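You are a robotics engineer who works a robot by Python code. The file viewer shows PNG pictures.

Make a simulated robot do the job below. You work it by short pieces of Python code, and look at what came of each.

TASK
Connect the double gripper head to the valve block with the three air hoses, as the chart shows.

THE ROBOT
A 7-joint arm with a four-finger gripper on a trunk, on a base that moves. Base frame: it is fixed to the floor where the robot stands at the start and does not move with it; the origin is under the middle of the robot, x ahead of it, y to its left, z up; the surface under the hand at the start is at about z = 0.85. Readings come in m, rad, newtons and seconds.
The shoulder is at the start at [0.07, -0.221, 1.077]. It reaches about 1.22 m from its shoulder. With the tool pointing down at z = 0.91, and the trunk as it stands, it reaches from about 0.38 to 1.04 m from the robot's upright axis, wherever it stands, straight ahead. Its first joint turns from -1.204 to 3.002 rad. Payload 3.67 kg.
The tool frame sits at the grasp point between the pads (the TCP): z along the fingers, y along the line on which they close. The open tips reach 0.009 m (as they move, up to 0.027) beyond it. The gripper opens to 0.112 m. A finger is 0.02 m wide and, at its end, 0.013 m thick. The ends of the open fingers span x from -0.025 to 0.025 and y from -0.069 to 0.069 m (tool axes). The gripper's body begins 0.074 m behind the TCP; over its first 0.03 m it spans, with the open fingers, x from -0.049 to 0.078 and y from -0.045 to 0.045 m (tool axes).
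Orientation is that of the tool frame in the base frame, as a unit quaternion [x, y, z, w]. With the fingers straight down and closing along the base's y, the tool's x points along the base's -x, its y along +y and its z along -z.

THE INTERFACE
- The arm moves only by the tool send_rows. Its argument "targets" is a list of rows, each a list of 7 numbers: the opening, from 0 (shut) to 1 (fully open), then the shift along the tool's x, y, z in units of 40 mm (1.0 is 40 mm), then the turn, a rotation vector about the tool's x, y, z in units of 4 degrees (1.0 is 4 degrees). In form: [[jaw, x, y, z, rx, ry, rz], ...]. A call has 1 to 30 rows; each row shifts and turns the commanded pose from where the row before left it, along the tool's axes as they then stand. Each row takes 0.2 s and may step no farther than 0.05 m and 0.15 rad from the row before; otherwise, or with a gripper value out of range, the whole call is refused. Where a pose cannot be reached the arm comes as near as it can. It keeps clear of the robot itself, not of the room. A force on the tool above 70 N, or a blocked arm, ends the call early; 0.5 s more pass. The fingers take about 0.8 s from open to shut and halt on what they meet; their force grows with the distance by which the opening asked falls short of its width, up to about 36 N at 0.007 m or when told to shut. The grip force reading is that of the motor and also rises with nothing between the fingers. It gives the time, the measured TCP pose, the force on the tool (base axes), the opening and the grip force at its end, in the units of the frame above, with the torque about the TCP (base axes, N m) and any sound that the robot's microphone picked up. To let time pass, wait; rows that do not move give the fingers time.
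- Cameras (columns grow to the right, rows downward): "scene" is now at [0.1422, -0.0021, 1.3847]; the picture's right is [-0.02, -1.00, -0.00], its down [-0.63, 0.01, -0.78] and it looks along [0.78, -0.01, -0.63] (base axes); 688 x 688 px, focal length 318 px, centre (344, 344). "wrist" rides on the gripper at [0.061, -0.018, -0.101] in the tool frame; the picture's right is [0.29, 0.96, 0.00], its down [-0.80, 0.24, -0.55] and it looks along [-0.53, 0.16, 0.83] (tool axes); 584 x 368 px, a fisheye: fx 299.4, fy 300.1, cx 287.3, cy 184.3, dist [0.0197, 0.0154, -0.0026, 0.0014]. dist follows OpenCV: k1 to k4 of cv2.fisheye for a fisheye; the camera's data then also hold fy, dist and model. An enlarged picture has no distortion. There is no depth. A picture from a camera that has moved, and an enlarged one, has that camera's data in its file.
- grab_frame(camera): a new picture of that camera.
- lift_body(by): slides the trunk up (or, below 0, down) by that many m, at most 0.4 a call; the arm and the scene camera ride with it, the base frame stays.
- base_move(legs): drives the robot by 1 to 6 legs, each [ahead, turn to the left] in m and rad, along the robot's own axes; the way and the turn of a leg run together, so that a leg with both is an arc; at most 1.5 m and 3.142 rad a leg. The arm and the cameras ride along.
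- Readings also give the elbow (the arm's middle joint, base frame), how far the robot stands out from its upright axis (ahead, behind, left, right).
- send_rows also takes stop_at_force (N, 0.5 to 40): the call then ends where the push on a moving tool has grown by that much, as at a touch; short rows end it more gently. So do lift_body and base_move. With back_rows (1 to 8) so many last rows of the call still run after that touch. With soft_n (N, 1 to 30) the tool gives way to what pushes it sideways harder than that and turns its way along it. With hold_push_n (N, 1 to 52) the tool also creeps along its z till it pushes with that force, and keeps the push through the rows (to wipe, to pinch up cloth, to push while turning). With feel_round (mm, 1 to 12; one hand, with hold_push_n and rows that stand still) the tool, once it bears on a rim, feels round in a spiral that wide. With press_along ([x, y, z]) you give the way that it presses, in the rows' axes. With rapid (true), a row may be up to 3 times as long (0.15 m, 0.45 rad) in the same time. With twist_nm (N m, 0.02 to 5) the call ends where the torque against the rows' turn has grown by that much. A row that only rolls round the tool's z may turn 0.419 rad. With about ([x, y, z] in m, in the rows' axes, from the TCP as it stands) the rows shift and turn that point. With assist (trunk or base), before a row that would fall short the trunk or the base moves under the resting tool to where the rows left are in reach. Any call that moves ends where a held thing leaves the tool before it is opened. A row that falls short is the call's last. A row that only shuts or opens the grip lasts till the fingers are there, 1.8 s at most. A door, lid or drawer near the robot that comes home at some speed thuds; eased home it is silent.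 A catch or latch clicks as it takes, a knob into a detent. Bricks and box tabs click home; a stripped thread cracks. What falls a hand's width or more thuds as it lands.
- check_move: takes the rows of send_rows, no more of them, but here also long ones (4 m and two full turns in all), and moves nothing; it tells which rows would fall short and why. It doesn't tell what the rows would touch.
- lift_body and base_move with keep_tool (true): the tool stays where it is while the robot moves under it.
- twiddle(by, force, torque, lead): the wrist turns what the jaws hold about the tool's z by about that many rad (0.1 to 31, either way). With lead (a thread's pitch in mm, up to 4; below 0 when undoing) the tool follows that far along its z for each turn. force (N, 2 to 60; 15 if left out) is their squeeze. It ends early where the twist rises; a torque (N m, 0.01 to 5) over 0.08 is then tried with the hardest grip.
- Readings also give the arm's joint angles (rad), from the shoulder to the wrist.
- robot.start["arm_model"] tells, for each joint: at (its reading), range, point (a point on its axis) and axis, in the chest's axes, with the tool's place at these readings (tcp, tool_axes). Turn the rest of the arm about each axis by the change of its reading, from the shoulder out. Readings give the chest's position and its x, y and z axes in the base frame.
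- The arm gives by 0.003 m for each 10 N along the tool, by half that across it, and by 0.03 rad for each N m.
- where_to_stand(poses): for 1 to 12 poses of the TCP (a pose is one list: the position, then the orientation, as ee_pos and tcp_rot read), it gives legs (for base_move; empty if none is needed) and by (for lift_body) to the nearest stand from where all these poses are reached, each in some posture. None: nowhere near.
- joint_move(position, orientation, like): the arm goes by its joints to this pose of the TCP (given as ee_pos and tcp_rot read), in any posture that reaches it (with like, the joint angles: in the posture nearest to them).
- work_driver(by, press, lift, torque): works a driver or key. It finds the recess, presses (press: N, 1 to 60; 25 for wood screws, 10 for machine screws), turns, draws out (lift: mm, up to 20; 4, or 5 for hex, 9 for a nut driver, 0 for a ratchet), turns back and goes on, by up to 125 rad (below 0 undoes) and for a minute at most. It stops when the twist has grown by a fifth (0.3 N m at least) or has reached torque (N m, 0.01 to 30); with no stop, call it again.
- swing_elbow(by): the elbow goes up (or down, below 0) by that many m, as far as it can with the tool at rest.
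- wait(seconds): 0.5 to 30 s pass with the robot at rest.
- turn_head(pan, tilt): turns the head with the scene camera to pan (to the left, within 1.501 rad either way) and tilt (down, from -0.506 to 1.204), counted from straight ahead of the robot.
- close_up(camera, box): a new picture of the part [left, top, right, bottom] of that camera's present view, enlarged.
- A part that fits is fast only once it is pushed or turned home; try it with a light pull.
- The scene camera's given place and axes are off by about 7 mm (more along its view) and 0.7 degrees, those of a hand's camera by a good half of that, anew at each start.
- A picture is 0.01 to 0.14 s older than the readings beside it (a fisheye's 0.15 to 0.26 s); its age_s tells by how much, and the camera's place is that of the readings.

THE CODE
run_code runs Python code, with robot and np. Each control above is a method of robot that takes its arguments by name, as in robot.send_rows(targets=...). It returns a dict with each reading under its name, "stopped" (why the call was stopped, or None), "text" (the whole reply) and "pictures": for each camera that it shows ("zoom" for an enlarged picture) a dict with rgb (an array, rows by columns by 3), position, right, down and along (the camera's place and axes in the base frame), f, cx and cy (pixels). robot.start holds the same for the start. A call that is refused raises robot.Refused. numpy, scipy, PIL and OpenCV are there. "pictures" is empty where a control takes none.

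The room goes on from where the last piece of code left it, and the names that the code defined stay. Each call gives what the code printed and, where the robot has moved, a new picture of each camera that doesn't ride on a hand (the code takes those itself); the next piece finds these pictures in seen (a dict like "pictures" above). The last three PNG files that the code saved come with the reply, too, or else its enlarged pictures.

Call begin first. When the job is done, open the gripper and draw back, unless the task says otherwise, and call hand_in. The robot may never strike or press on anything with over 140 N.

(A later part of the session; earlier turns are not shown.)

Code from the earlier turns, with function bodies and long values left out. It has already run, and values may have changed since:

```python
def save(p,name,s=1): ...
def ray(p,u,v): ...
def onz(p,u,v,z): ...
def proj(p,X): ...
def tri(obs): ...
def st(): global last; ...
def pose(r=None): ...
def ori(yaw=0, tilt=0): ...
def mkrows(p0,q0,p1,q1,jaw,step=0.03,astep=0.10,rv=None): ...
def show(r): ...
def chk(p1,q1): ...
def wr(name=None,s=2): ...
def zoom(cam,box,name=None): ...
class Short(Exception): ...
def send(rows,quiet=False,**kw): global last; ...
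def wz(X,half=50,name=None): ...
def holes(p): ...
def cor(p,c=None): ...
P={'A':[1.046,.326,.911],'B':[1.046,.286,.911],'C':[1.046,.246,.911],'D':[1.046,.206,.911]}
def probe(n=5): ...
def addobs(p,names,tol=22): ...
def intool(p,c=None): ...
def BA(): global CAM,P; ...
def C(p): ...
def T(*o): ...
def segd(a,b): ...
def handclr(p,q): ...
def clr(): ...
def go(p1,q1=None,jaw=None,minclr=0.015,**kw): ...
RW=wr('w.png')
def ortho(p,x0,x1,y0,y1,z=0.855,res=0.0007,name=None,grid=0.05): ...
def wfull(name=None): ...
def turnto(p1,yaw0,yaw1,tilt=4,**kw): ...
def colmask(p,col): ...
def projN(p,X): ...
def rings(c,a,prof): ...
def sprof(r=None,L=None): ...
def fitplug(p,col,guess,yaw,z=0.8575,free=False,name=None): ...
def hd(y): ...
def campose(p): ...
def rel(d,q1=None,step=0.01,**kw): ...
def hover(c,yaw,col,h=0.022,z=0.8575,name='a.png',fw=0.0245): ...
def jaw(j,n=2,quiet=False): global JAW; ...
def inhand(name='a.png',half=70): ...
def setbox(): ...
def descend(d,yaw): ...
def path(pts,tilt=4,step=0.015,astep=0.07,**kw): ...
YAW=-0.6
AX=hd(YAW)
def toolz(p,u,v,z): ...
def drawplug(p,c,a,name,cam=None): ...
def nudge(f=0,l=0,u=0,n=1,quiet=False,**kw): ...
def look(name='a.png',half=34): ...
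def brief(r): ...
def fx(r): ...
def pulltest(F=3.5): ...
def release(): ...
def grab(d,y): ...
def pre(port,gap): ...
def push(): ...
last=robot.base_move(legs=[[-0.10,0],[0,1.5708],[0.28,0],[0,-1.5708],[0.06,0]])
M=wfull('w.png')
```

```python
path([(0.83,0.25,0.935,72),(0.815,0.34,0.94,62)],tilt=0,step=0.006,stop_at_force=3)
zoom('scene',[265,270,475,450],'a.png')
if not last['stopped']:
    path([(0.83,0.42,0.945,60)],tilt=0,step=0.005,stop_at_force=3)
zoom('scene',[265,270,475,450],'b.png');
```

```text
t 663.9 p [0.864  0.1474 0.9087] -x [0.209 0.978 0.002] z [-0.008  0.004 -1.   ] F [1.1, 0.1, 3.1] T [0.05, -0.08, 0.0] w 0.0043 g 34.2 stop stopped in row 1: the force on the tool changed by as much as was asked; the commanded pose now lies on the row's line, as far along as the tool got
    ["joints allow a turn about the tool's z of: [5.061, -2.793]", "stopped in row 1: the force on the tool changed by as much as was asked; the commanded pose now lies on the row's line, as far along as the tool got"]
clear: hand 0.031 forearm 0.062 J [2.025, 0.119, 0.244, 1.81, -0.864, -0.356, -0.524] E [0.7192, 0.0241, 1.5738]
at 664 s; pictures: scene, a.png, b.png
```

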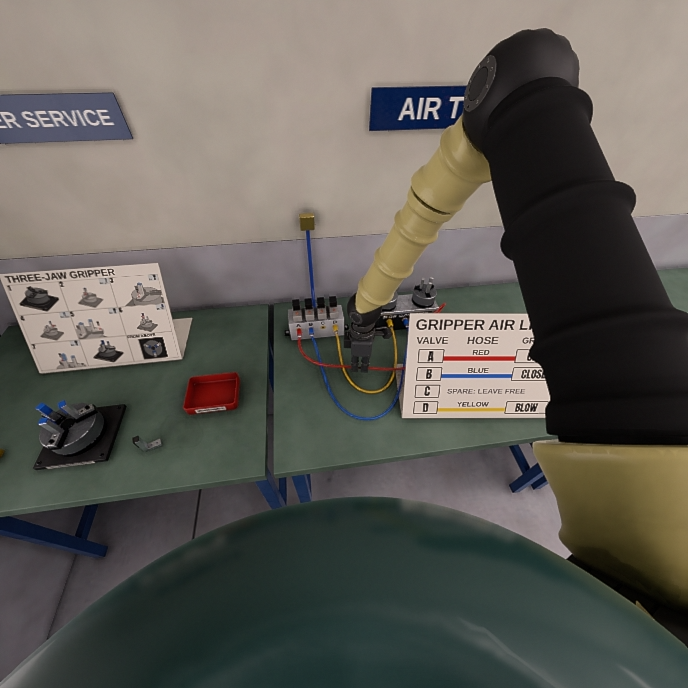

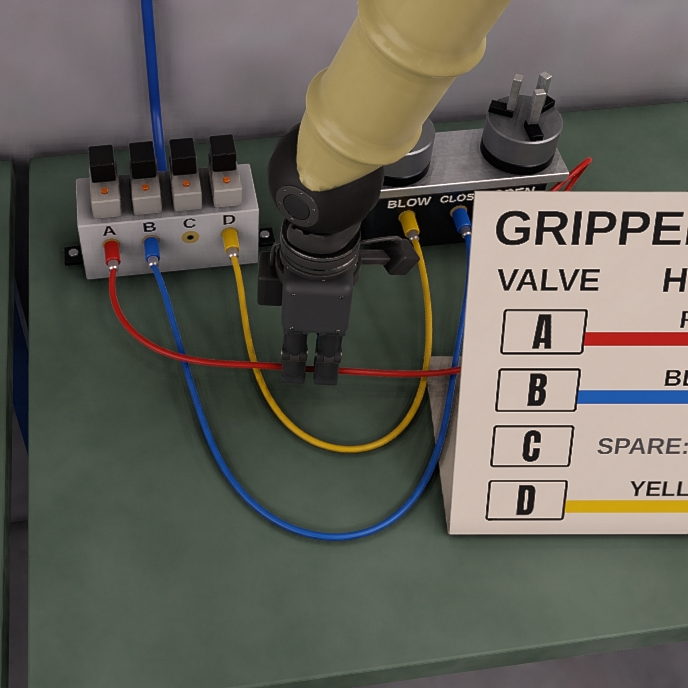

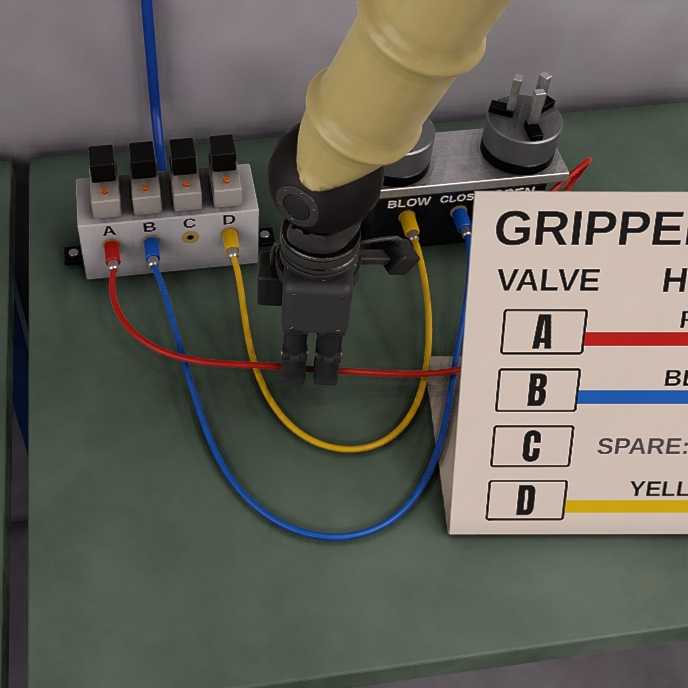

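```python
jaw(0.025,4)
for i in range(2): brief(st())
r=path([(0.83,0.25,0.935,72),(0.815,0.34,0.94,62)],tilt=0,step=0.006,stop_at_force=4)
zoom('scene',[265,270,475,450],'a.png');
```

```text
t 665.1 p [0.8649 0.1472 0.9086] -x [0.209 0.978 0.002] z [-0.008  0.004 -1.   ] F [0.8, -1.3, 0.2] T [-0.02, -0.05, -0.02] w 0.0053 g 12.6 stop None
    ['mean force: [0.13, -0.21, 0.52]', "joints allow a turn about the tool's z of: [5.061, -2.793]"]
[0.8649 0.1472 0.9087] F [-0.33, 0.14, -0.21] T [-0.03, -0.02, 0.02] w 0.0053 []
[0.8649 0.1472 0.9087] F [0.01, -0.04, -0.17] T [0.02, 0.0, -0.02] w 0.0053 []
t 675.1 p [0.8132 0.3404 0.9415] -x [0.465 0.885 0.008] z [ 0.01   0.003 -1.   ] F [0.7, -0.1, 0.1] T [-0.01, -0.03, 0.04] w 0.0053 g 12.6 stop None
    ["joints allow a turn about the tool's z of: [1.222, -3.316]"]
clear: hand 0.200 forearm 0.259 J [2.112, -0.229, 0.342, 1.838, -0.613, -0.314, -0.129] E [0.6893, 0.2072, 1.6099]
at 675 s; pictures: scene, a.png
```

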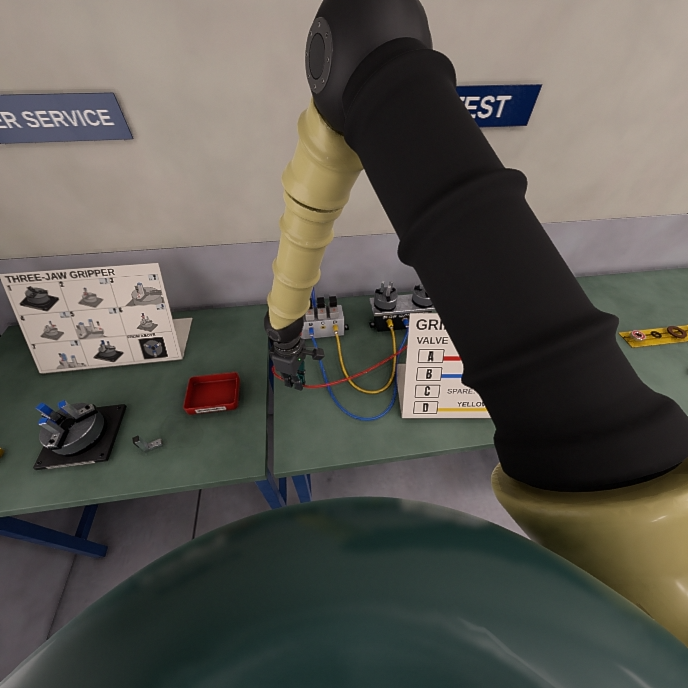

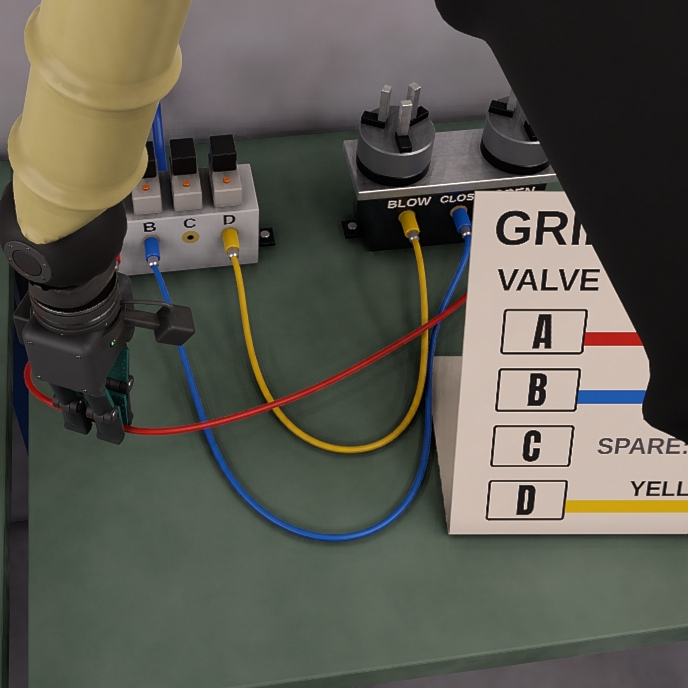

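```python
r=path([(0.835,0.45,0.95,55)],tilt=0,step=0.005,stop_at_force=3.5)
brief(st())
zoom('scene',[235,270,475,450],'a.png')
r=path([(0.80,0.38,0.93,45),(0.77,0.315,0.90,35)],tilt=0,step=0.005,stop_at_force=4)
zoom('scene',[235,270,475,450],'b.png');
```

```text
t 680.9 p [0.8366 0.4493 0.948 ] -x [ 0.579  0.815 -0.01 ] z [-0.008 -0.006 -1.   ] F [1.2, 0.0, -0.4] T [-0.01, 0.01, -0.07] w 0.0053 g 12.6 stop None
    ["joints allow a turn about the tool's z of: [0.698, -3.491]"]
clear: hand 0.311 forearm 0.346 J [2.047, -0.279, 0.482, 1.642, -0.66, -0.513, 0.112] E [0.6923, 0.2345, 1.5739]
[0.8365 0.4493 0.948 ] F [0.18, -0.52, -0.08] T [-0.02, 0.01, 0.0] w 0.0053 []
t 688.9 p [0.7694 0.3154 0.9002] -x [0.819 0.574 0.006] z [ 0.005  0.004 -1.   ] F [0.1, -0.5, -0.2] T [0.0, 0.04, 0.0] w 0.0053 g 12.4 stop None
    ["joints allow a turn about the tool's z of: [1.571, -4.014]"]
clear: hand 0.183 forearm 0.235 J [2.086, -0.3, 0.262, 1.923, -0.569, -0.157, 0.34] E [0.6876, 0.2383, 1.592]
at 689 s; pictures: scene, a.png, b.png
```

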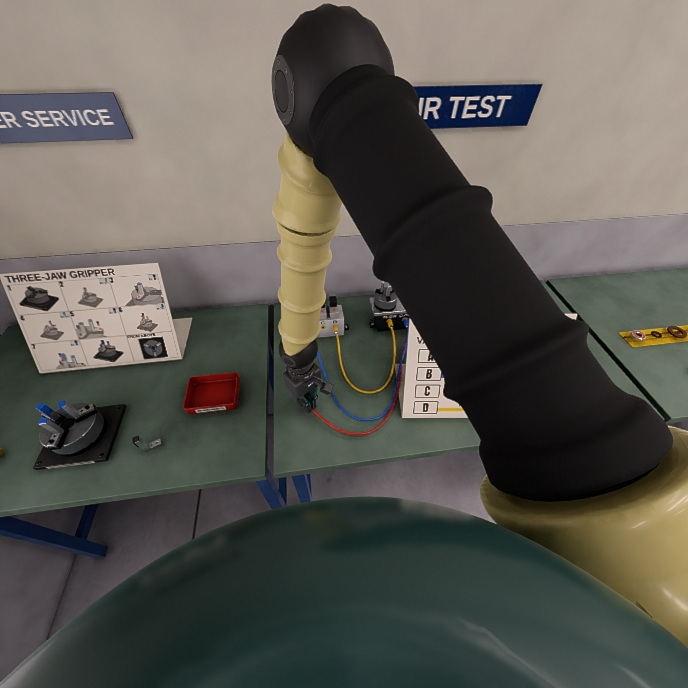

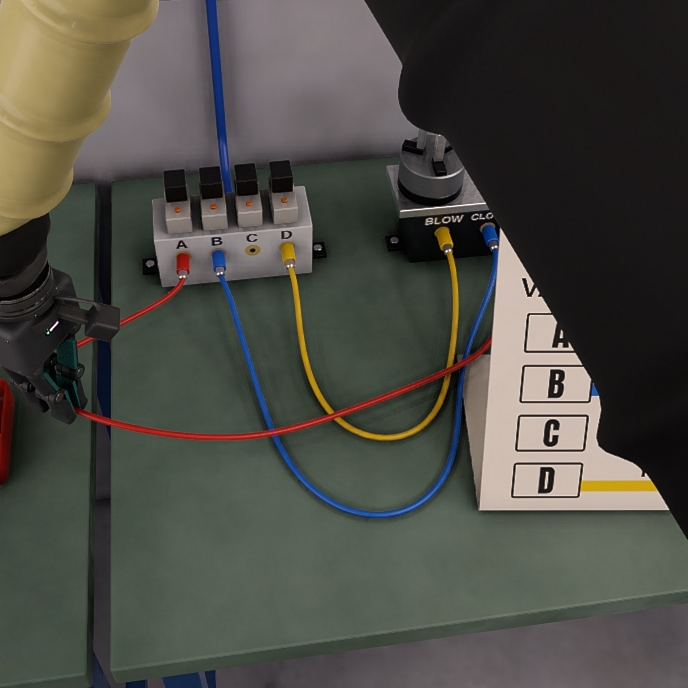

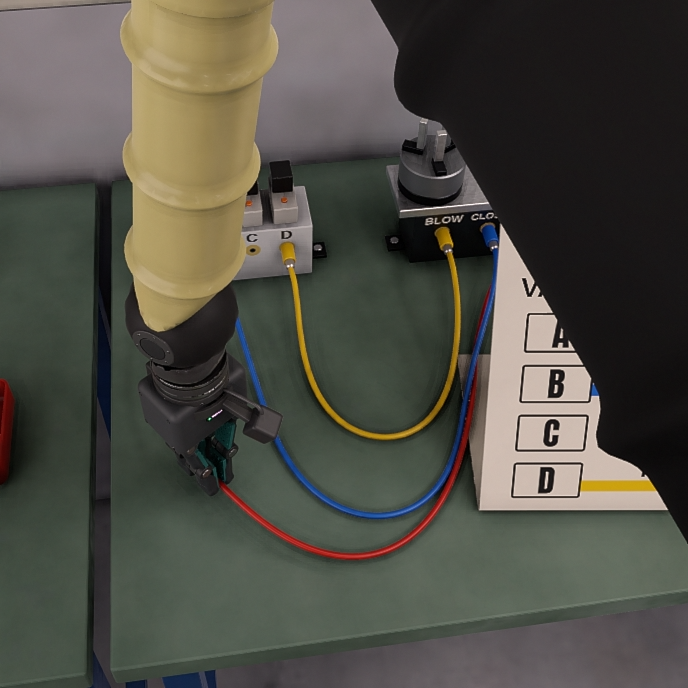

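```python
go([0.768,0.312,0.883],step=0.004,stop_at_force=3,quiet=True)
jaw(0.3,3,quiet=True);setbox()
rel([0,0,0.08],step=0.015,quiet=True)
go([0.85,0.27,1.10],ori(10,0),quiet=True,jaw=1.0);setbox()
go([0.90,0.26,1.0],ori(0,12),quiet=True);st()
wz([1.03,0.26,0.90],85,'a.png')
go([0.95,0.22,1.20],ori(0,-10),quiet=True)
go([0.95,-0.02,1.22],ori(0,-28),quiet=True);clr();st()
M=wfull('w.png')
wz([1.02,-0.04,0.90],60,'b.png');
```

```text
clear: hand 0.117 forearm 0.314 J [2.257, 0.293, 0.197, 1.367, -0.347, -1.433, 0.127] E [0.6509, -0.0698, 1.6674]
at 702 s; pictures: scene, a.png, w.png, b.png
```

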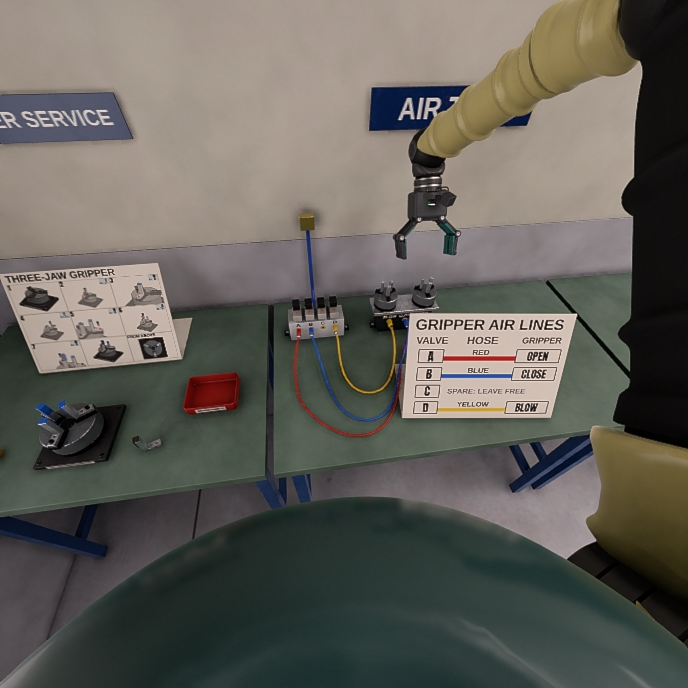

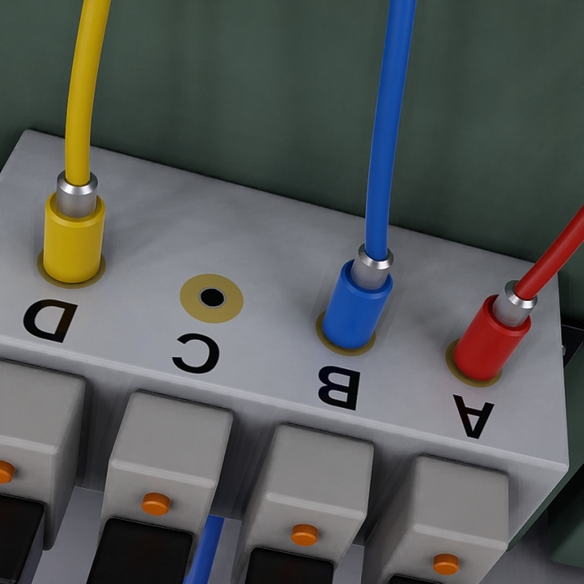

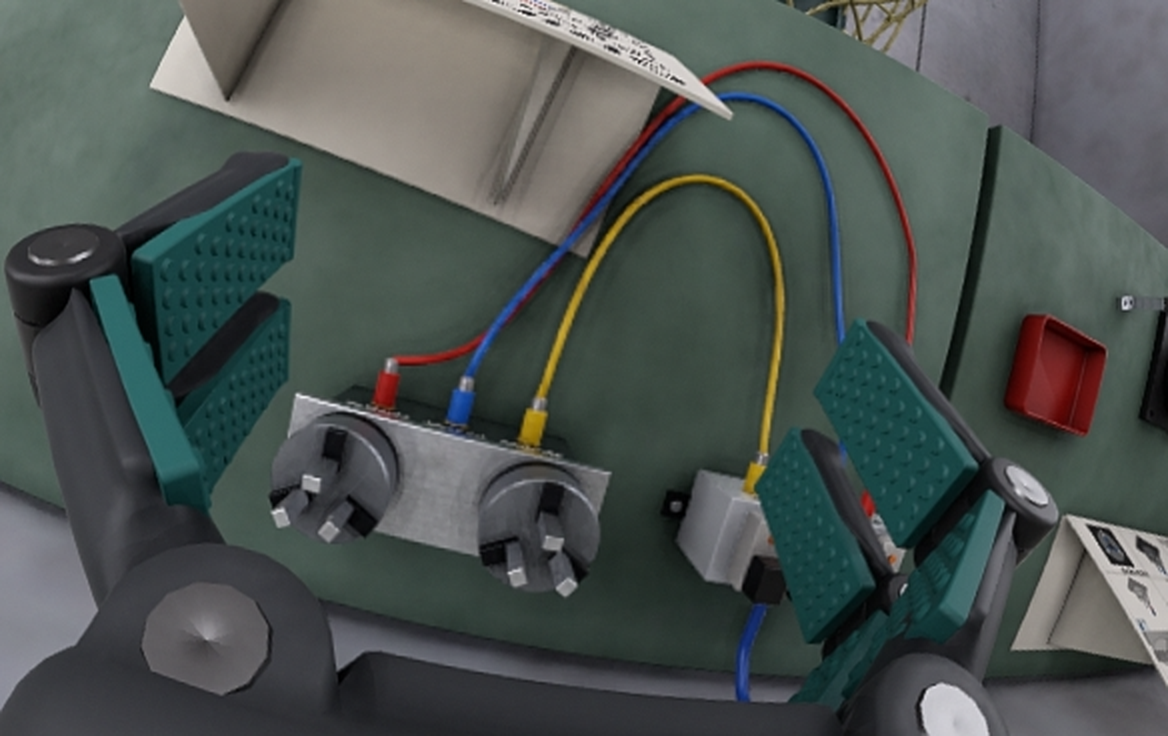

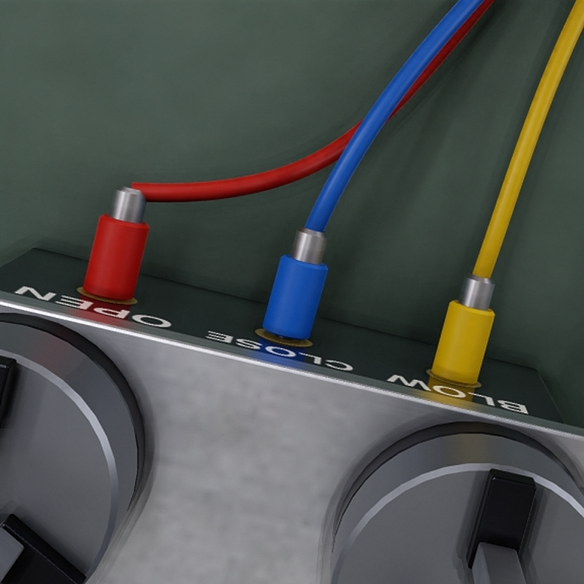

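```python
print('chart foot corner',onz(C(M),587/2,258/2,0.852),'was [0.8896 0.0243]; other',onz(C(M),150/2,87/2,0.852),'was',onz(C(RW),1031/2,24/2,0.852))
go([0.985,-0.03,1.11],ori(0,-22),quiet=True);clr();st()
wz([1.022,-0.042,0.90],62,'a.png')
p=wz([1.028,-0.042,0.90],22,'b.png')
p=wz([1.028,0.0126,0.90],22,'c.png')
```

```text
chart foot corner [0.8866 0.0266 0.852 ] was [0.8896 0.0243]; other [ 0.828  -0.3873  0.852 ] was [ 0.8296 -0.3901  0.852 ]
clear: hand 0.107 forearm 0.246 J [2.112, 0.297, 0.201, 1.307, -0.38, -1.241, 0.117] E [0.6877, -0.0679, 1.6035]
at 704 s; pictures: scene, a.png, b.png, c.png
```

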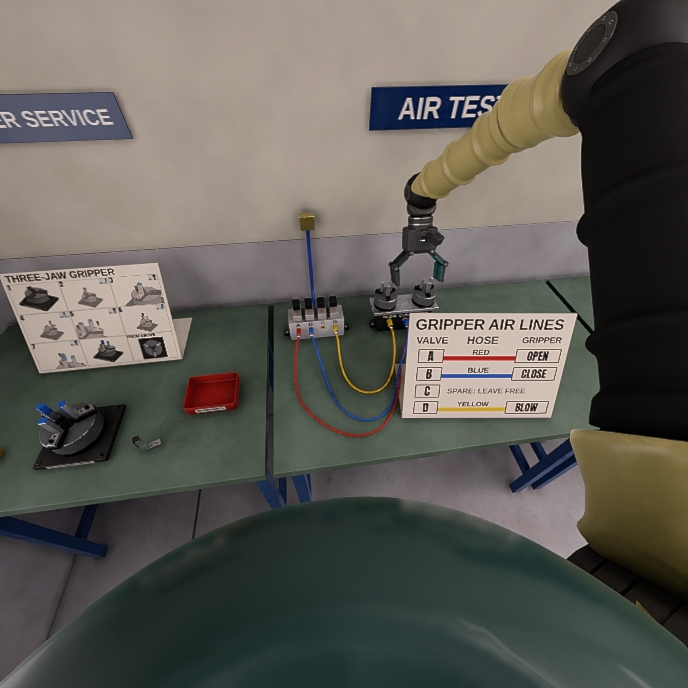

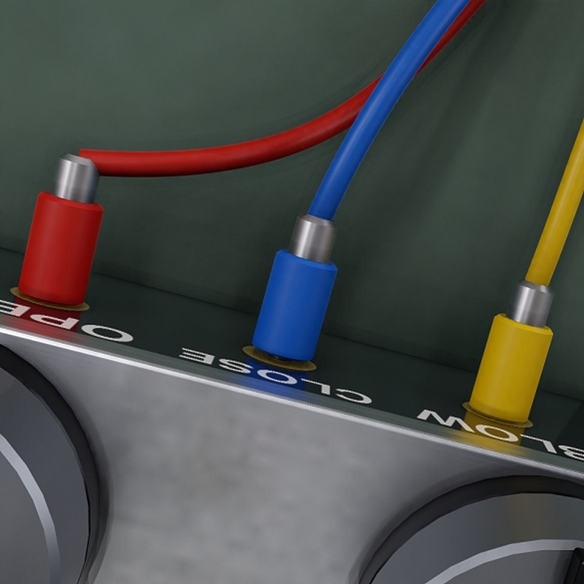

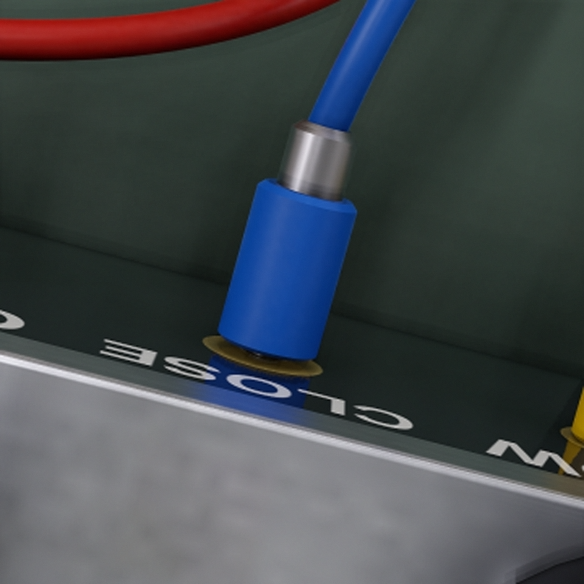

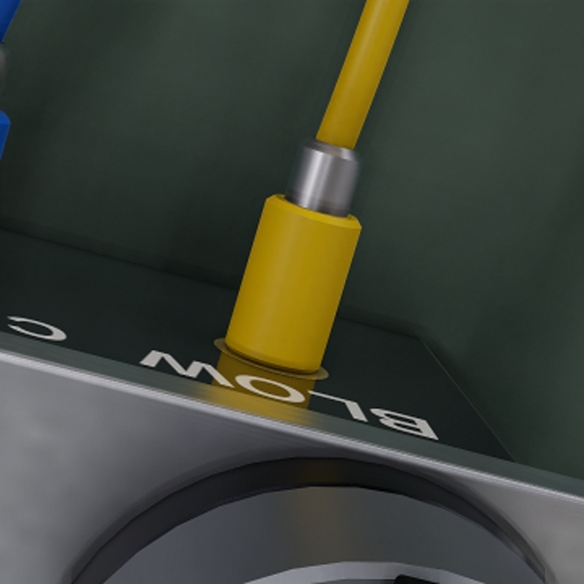

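```python
go([0.97,0.0,1.20],ori(0,-15),quiet=True)
go([0.88,0.22,1.18],ori(20,0),quiet=True)
go([0.70,0.22,1.0],ori(80,0),quiet=True,jaw=0.6);setbox();clr()
st();M=wfull('w.png');ortho(C(M),0.60,0.82,0.05,0.35,name='a.png',res=0.0004,z=0.8535);
```

```text
clear: hand 0.123 forearm 0.211 J [2.302, -0.126, 0.262, 2.236, -1.045, -0.127, -0.087] E [0.6462, 0.1517, 1.6998]
at 711 s; pictures: scene, w.png, a.png
```

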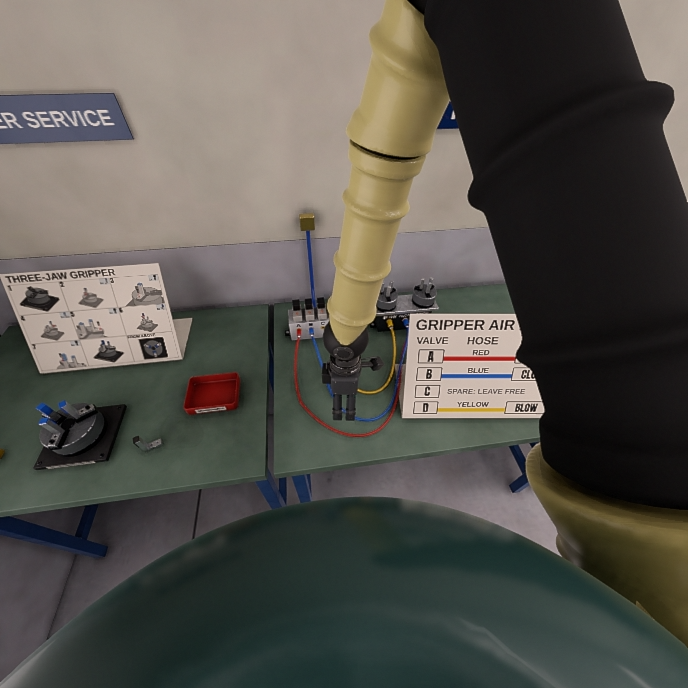

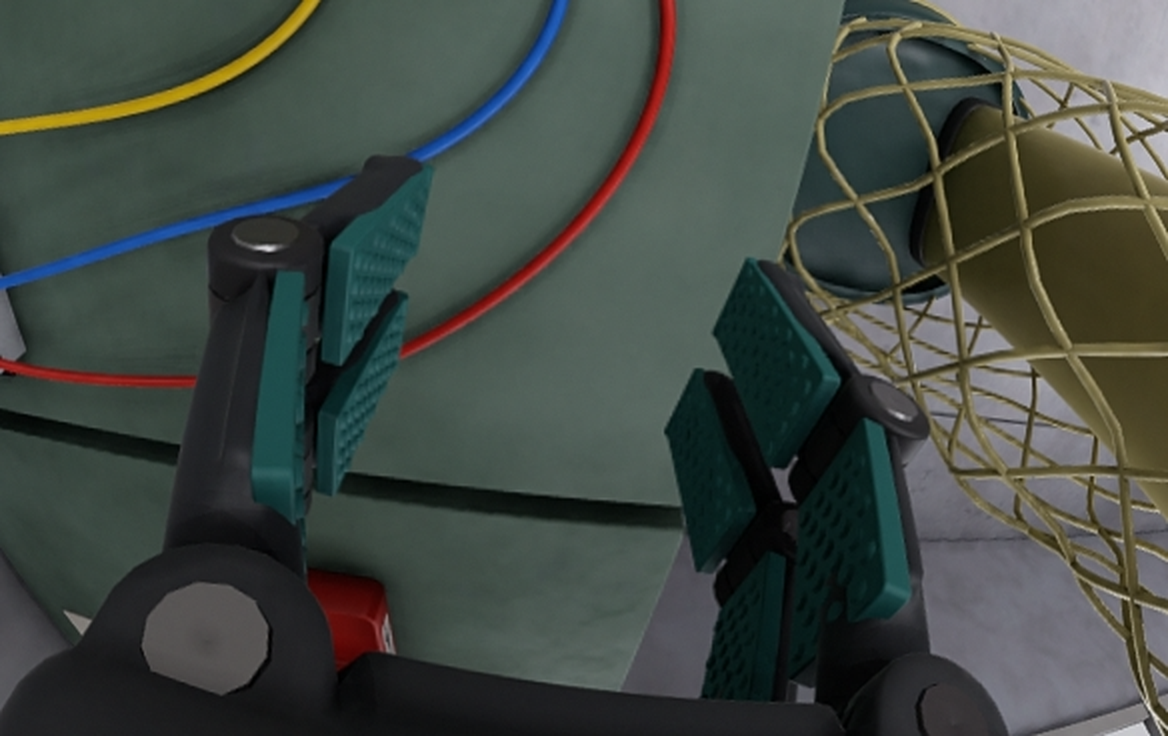

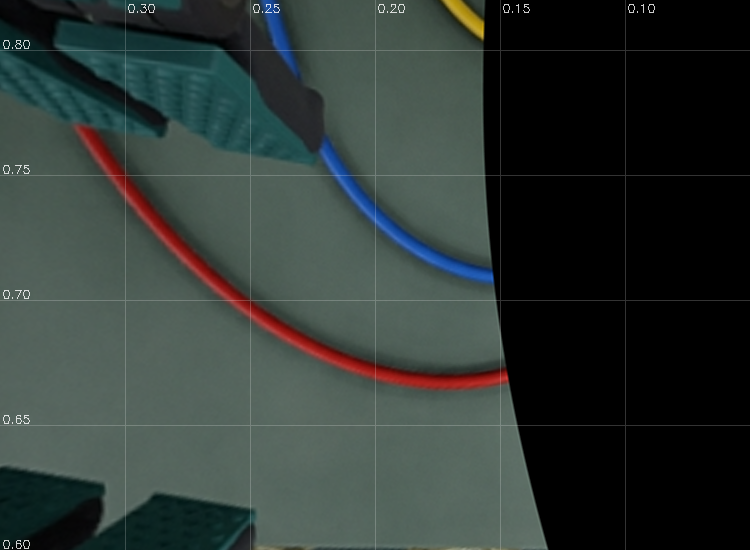

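```python
jaw(0.2,quiet=True);setbox()
go([0.669,0.158,0.905],ori(97,0),quiet=True,step=0.015);clr()
r=go([0.669,0.158,0.873],step=0.005,stop_at_force=3,quiet=True)
if r['stopped']: rel([0,0,0.001],quiet=True)
jaw(0.025,4)
rel([0,0,0.006],step=0.003,quiet=True)
r=go([0.638,0.158,0.885],ori(105,0),step=0.003,stop_at_force=3.5);brief(st())
go([0.638,0.158,0.879],step=0.003,stop_at_force=3,quiet=True)
jaw(0.2,3,quiet=True);setbox()
rel([0,0,0.08],step=0.015,quiet=True)
go([0.80,0.24,1.12],ori(40,0),quiet=True,jaw=1.0);setbox()
go([0.95,0.20,1.20],ori(0,-10),quiet=True)
go([0.95,-0.02,1.22],ori(0,-28),quiet=True);clr();st()
M=wfull('w.png')
```

```text
clear: hand 0.053 forearm 0.146 J [2.108, -0.351, -0.012, 2.236, -0.892, 0.243, -0.52] E [0.68, 0.2525, 1.5978]
t 715.6 p [0.6691 0.1582 0.8767] -x [-0.121  0.993  0.   ] z [ 0.  0. -1.] F [-0.3, -0.8, 0.4] T [-0.01, -0.04, -0.02] w 0.022 g 0.5 stop stopped in row 7: the force on the tool changed by as much as was asked; the commanded pose now lies on the row's line, as far along as the tool got
    ["joints allow a turn about the tool's z of: [6.283, -2.443]", "stopped in row 7: the force on the tool changed by as much as was asked; the commanded pose now lies on the row's line, as far along as the tool got"]
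t 717.2 p [0.6688 0.1578 0.8775] -x [-0.121  0.993  0.003] z [-0.     0.003 -1.   ] F [-0.5, 0.2, -0.3] T [0.0, -0.03, -0.02] w 0.0055 g 12.2 stop None
    ['mean force: [0.09, 0.12, 0.04]', "joints allow a turn about the tool's z of: [6.283, -2.443]"]
t 720.9 p [0.6373 0.1586 0.884 ] -x [-0.258  0.966 -0.   ] z [ 0.003  0.    -1.   ] F [1.5, -2.2, 0.6] T [0.0, -0.03, 0.05] w 0.0055 g 12.4 stop None
    ["joints allow a turn about the tool's z of: [6.283, -2.269]"]
[0.6375 0.1586 0.8839] F [1.64, -1.0, -0.04] T [-0.02, -0.04, 0.04] w 0.0055 []
clear: hand 0.117 forearm 0.314 J [2.276, 0.045, -0.138, 1.386, 0.012, -1.372, -0.148] E [0.6592, 0.0459, 1.6891]
at 733 s; pictures: scene, w.png
```

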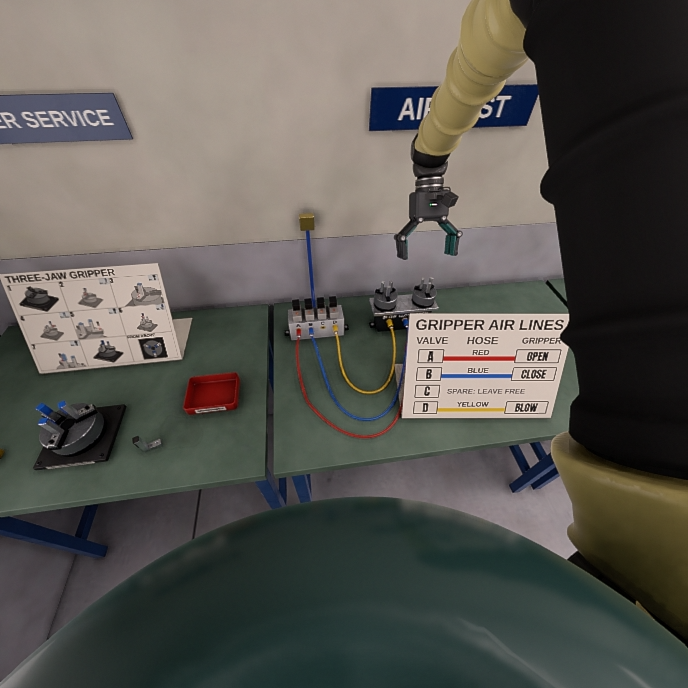

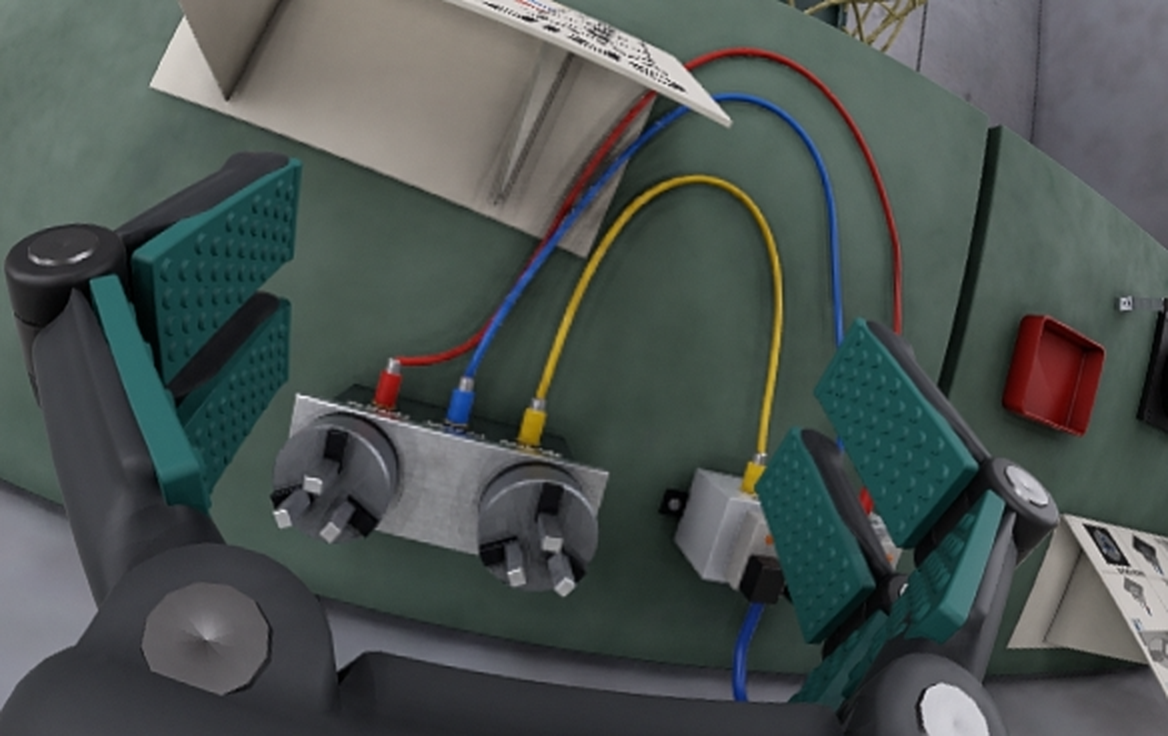

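```python
go([0.985,-0.04,1.12],ori(YAW,0),quiet=True,jaw=0.25);setbox()
go([0.988,-0.042,0.99],ori(YAW,4),quiet=True,step=0.015)
go([0.993,-0.042,0.945],ori(YAW,4),quiet=True,step=0.008,stop_at_force=4);clr();st()
p=wz([1.02,-0.042,0.899],60);c2,y2=fitplug(p,'b',[1.02,-0.042],0,z=0.899,name='a.png')
t,q=campose(p);d=c2-hd(YAW)*0.0245+[0,0,0.0225]-t;print(d,pose()[0])
```

```text
clear: hand 0.055 forearm 0.091 J [2.021, 0.134, -0.073, 1.52, 0.044, -0.429, -0.185] E [0.7171, 0.0048, 1.5719]
plug centre [ 1.0195 -0.0424  0.899 ] yaw -1.1 [] rms px 2.14
[ 0.0026 -0.0017 -0.0224] [ 0.9928 -0.039   0.9457]
at 740 s; pictures: scene, a.png
```

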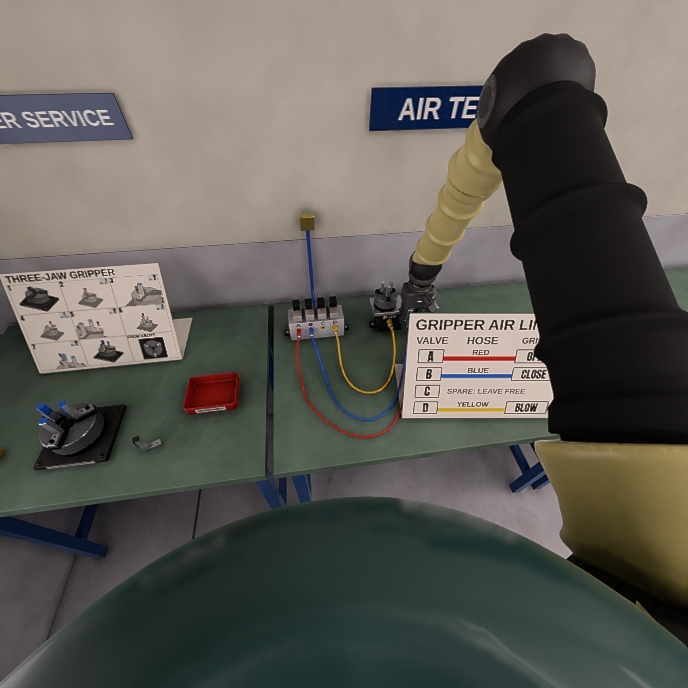

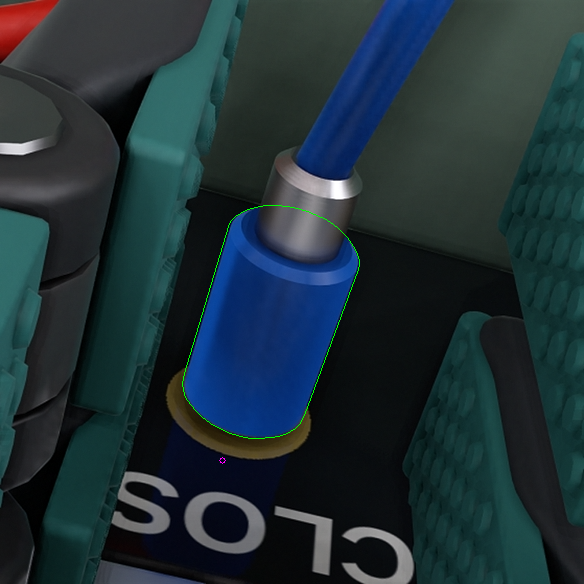

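```python
rel([d[0],d[1],0],quiet=True)
rel([0,0,d[2]],step=0.005,stop_at_force=4,quiet=True);brief(last)
jaw(0,4,quiet=True);brief(st());look('a.png',50)
F=last['mean force']
if abs(F[1])>2.5: nudge(0,float(np.clip(F[1]/4,-1.5,1.5)),0,quiet=True)
for i in range(8):
    r=nudge(1.5,0,0,n=2,quiet=True);brief(r)
    if fx(r)<-21: break
look('b.png',50)
for i in range(6):
    r=nudge(-1.5,0,0,n=2,quiet=True)
    if fx(r)>-6: break
pulltest(5);look('c.png',50);
```

```text
[ 0.9968 -0.0405  0.9219] F [-0.2, 0.1, 0.1] T [-0.01, 0.01, 0.01] w 0.0278 []
[ 0.9969 -0.0432  0.9224] F [-0.83, -1.58, 0.63] T [-0.03, 0.02, -0.09] w 0.0149 []
[ 0.9969 -0.0432  0.9224] F [-0.5, -2.8, 0.8] T [-0.02, -0.01, -0.11] w 0.0149 []
[ 0.997  -0.0432  0.9226] F [-4.7, -1.7, 0.3] T [-0.04, 0.09, -0.09] w 0.0149 []
[ 0.9971 -0.0432  0.9226] F [-10.0, -0.7, 2.0] T [-0.05, 0.15, -0.07] w 0.0149 []
[ 0.9971 -0.0433  0.9227] F [-12.3, 0.0, 2.4] T [-0.02, 0.15, -0.07] w 0.0149 []
[ 0.9973 -0.0416  0.9224] F [-11.9, -1.6, 2.5] T [-0.03, 0.15, -0.05] w 0.0149 []
[ 0.9974 -0.0422  0.9217] F [-13.1, 0.0, 3.7] T [0.01, 0.17, -0.03] w 0.0149 []
[ 0.9976 -0.0421  0.9219] F [-18.3, -2.4, 4.1] T [-0.07, 0.28, -0.08] w 0.0149 []
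[ 0.9977 -0.0421  0.922 ] F [-20.2, -2.2, 3.8] T [-0.05, 0.39, -0.07] w 0.0149 []
[ 0.9973 -0.0421  0.9215] F [-1.5, -2.1, 1.0] T [0.01, 0.01, -0.12] w 0.0149 []
[ 0.9972 -0.0421  0.9214] F [1.0, -2.7, 0.7] T [-0.09, -0.01, -0.14] w 0.0149 []
[ 0.9971 -0.0421  0.9213] F [3.7, -2.4, 0.6] T [-0.08, -0.04, -0.14] w 0.0149 []
[ 0.9978 -0.0421  0.9217] F [9.4, -3.8, 0.3] T [-0.1, -0.18, -0.16] w 0.0149 []
[ 0.9978 -0.0421  0.9217] F [8.4, -3.68, -0.03] T [-0.08, -0.2, -0.17] w 0.0149 []
at 753 s; pictures: scene, a.png, b.png, c.png
```

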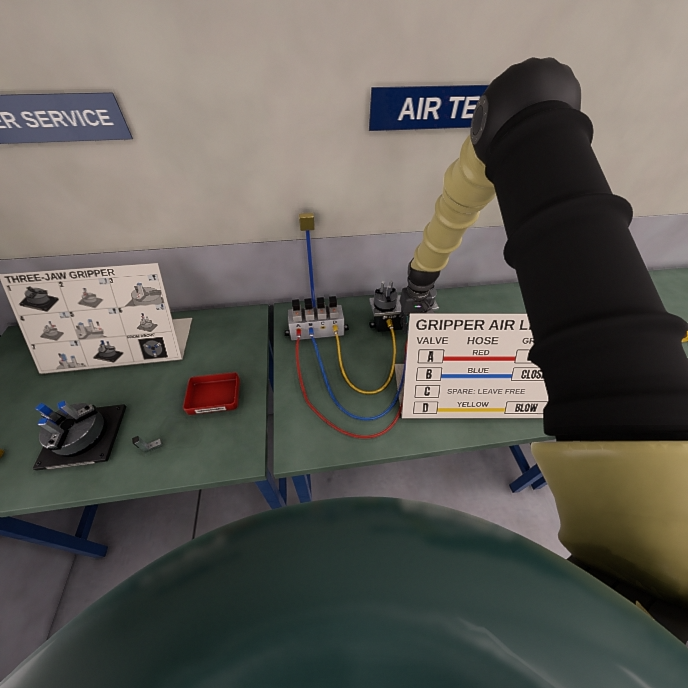

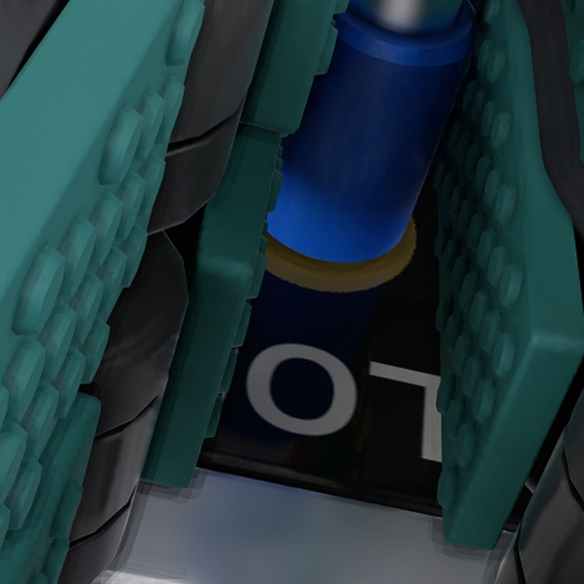

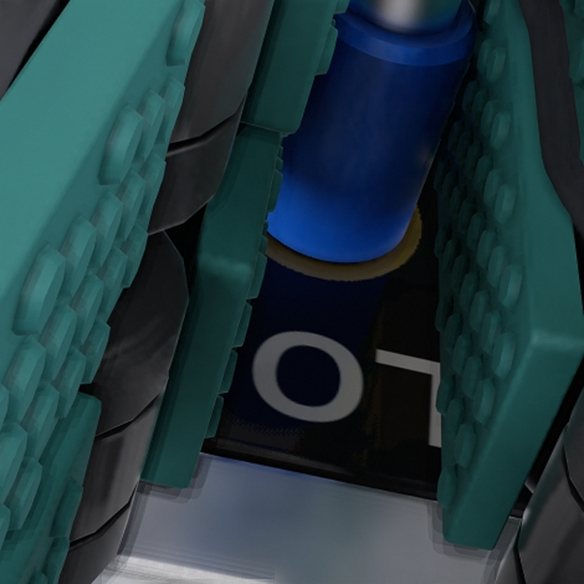

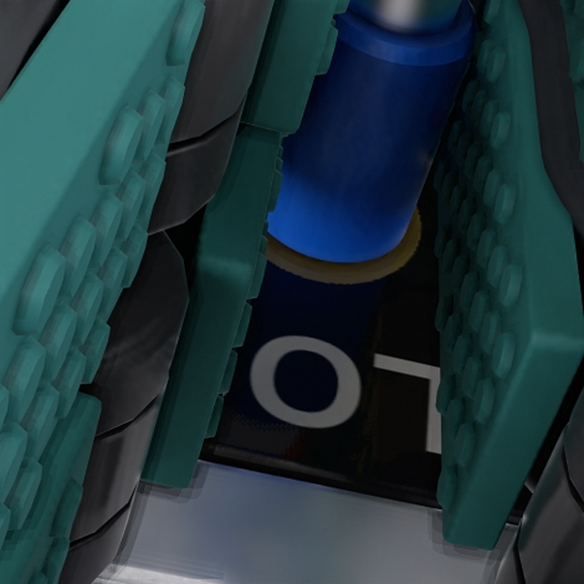

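```python
nudge(1.5,0,0,quiet=True);release()
go([0.985,-0.03,1.03],ori(YAW,4),quiet=True)
go([0.985,0.12,1.03],ori(YAW,4),quiet=True)
def repress(port,col,name):
    X=P[port]-AX*0.013
    go([X[0]-0.03,X[1],1.0],ori(YAW,4),quiet=True,jaw=0.24);setbox()
    go([X[0]-0.028,X[1],0.945],ori(YAW,4),quiet=True,step=0.008,stop_at_force=4);st()
    p=wz(X,60);c2,y2=fitplug(p,col,X,0,z=0.8995)
    assert np.linalg.norm(c2-X)<0.005
    t,q=campose(p);d=c2-hd(YAW)*0.0245+[0,0,0.0225]-t;print(d)
    rel([d[0],d[1],0],quiet=True)
    r=rel([0,0,d[2]],step=0.005,stop_at_force=4,quiet=True);assert not r['stopped']
    jaw(0,4,quiet=True);brief(st());a=look(None,50)
    F=last['mean force']
    if abs(F[1])>2.5: nudge(0,float(np.clip(F[1]/4,-1.5,1.5)),0,quiet=True)
    for i in range(10):
        r=nudge(1.5,0,0,n=2,quiet=True)
        if fx(r)<-20: break
    brief(r)
    for i in range(6):
        r=nudge(-1.5,0,0,n=2,quiet=True)
        if fx(r)>-6: break
    pulltest(4);b=look(None,50)
    save(np.hstack([a['rgb'],b['rgb']]),name)
    release()
repress('B','b','a.png')
repress('A','r','b.png')
```

```text
plug centre [1.0245 0.2779 0.8995] yaw -0.2 [] rms px 2.16
[ 0.0041  0.0007 -0.0241]
[1.0005 0.2795 0.9223] F [-0.5, -2.5, 0.42] T [-0.06, 0.06, -0.14] w 0.0152 []
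[1.0034 0.2782 0.9223] F [-20.6, -3.8, 5.5] T [-0.09, 0.32, -0.14] w 0.0152 []
[1.0031 0.2781 0.9219] F [1.5, -2.8, 0.2] T [-0.03, 0.02, -0.12] w 0.0152 []
[1.003  0.2781 0.9217] F [1.8, -3.4, 0.0] T [-0.04, 0.02, -0.12] w 0.0152 []
[1.0014 0.2779 0.9215] F [7.3, -4.8, -0.9] T [-0.17, -0.15, -0.19] w 0.0152 []
[1.0013 0.278  0.9215] F [7.82, -3.84, 0.36] T [-0.08, -0.1, -0.18] w 0.0152 []
plug centre [1.026  0.3184 0.8995] yaw -2.9 [] rms px 2.52
[ 0.0043  0.0008 -0.0221]
[1.0016 0.3188 0.9225] F [-0.79, -2.72, 0.05] T [-0.07, -0.06, -0.11] w 0.0152 []
[1.0039 0.3181 0.9218] F [-20.3, -1.8, 4.3] T [-0.07, 0.31, -0.03] w 0.0152 []
[1.0037 0.3181 0.9214] F [-3.1, -2.2, 2.3] T [-0.03, 0.06, -0.07] w 0.0152 []
[1.0037 0.3181 0.9214] F [-1.6, -1.9, 0.6] T [-0.05, 0.09, -0.05] w 0.0152 []
[1.0036 0.3181 0.9214] F [2.1, -4.0, 0.4] T [-0.05, 0.04, -0.1] w 0.0152 []
[1.0036 0.3182 0.9213] F [4.1, -2.6, -0.2] T [-0.09, -0.05, -0.13] w 0.0152 []
[1.0036 0.3182 0.9212] F [3.1, -2.93, 0.34] T [-0.08, -0.03, -0.1] w 0.0152 []
at 803 s; pictures: scene, a.png, b.png
```

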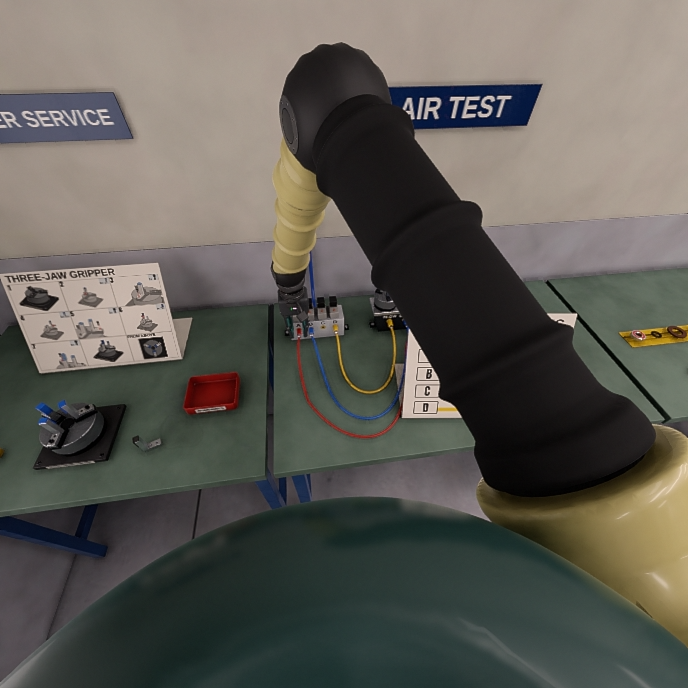

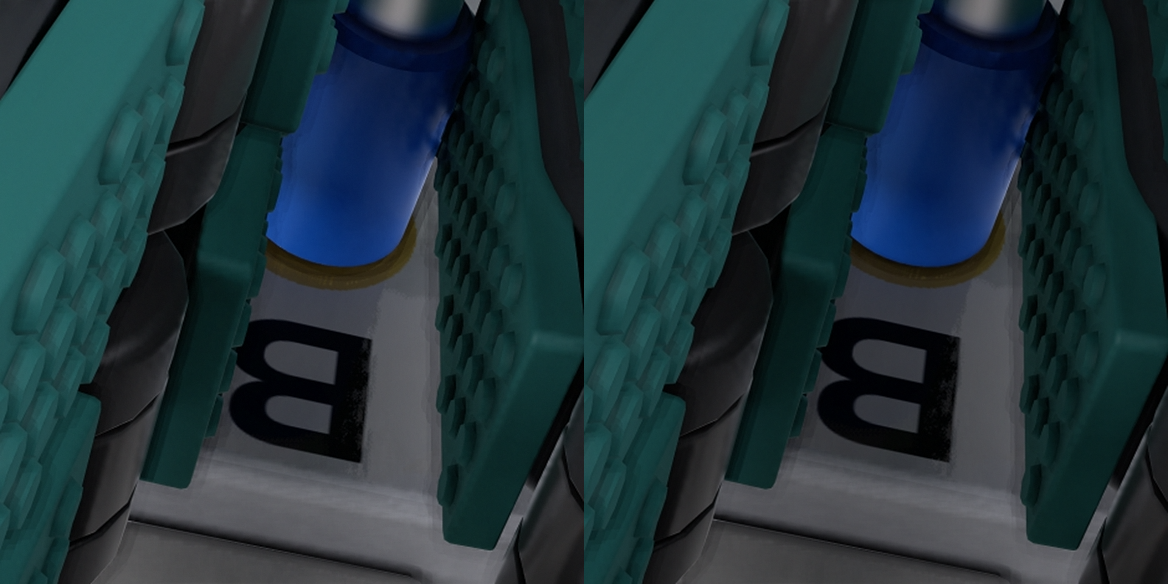

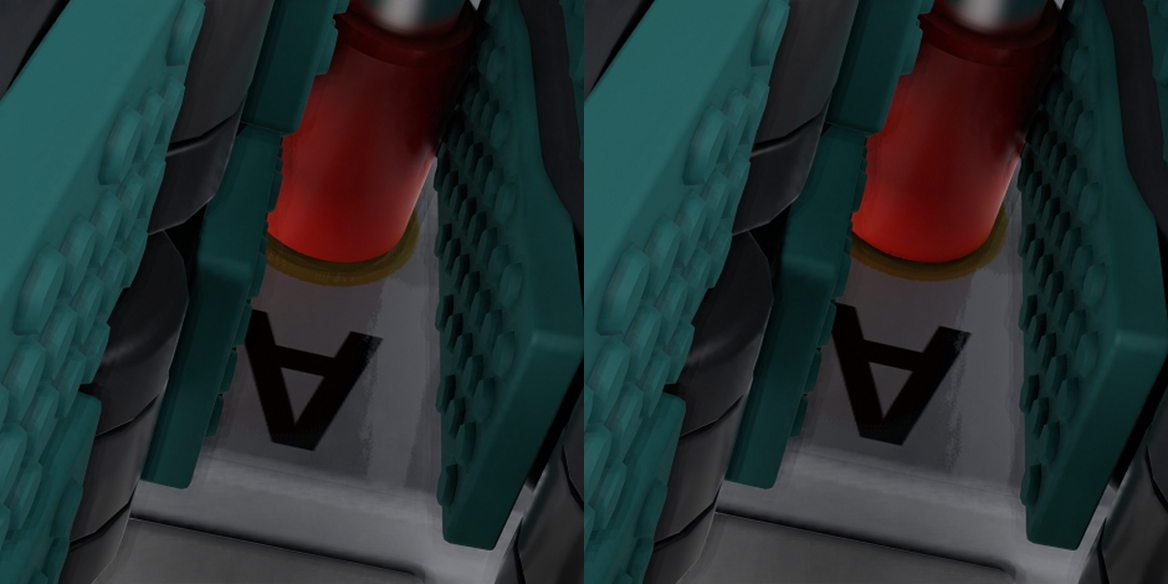

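```python
go([0.96,0.30,1.04],ori(0,0),quiet=True)
go([0.96,0.26,1.10],ori(0,-15),quiet=True,jaw=1.0);setbox();st()
wz([1.025,0.26,0.90],70,'a.png')
go([0.97,0.15,1.20],ori(0,-15),quiet=True)
go([0.96,-0.03,1.20],ori(0,-18),quiet=True);st()
wz([1.022,-0.042,0.90],55,'b.png')
go([0.93,-0.02,1.33],ori(0,0),quiet=True)
go([0.80,-0.03,1.45],ori(0,0));clr()
show(robot.wait(seconds=3))
zoom('scene',[265,260,585,470],'c.png');
```

```text
t 813.4 p [ 0.7993 -0.0248  1.4514] -x [ 1.    -0.002 -0.006] z [-0.006 -0.002 -1.   ] F [0.6, -0.7, -0.1] T [0.01, 0.02, 0.0] w 0.1118 g 0.2 stop None
    ["joints allow a turn about the tool's z of: [1.222, -2.793]"]
clear: hand 0.312 forearm 0.507 J [2.957, 0.047, -0.159, 1.902, -0.023, -1.056, -0.152] E [0.3691, 0.0454, 1.8806]
t 816.4 p [ 0.7994 -0.0242  1.4516] -x [ 1.    -0.002 -0.006] z [-0.006 -0.002 -1.   ] F [-0.4, 0.9, 0.5] T [0.0, -0.01, -0.02] w 0.1118 g 0.1 stop None
    ['mean force: [0.1, 0.14, 0.08]']
at 816 s; pictures: scene, a.png, b.png, c.png
```

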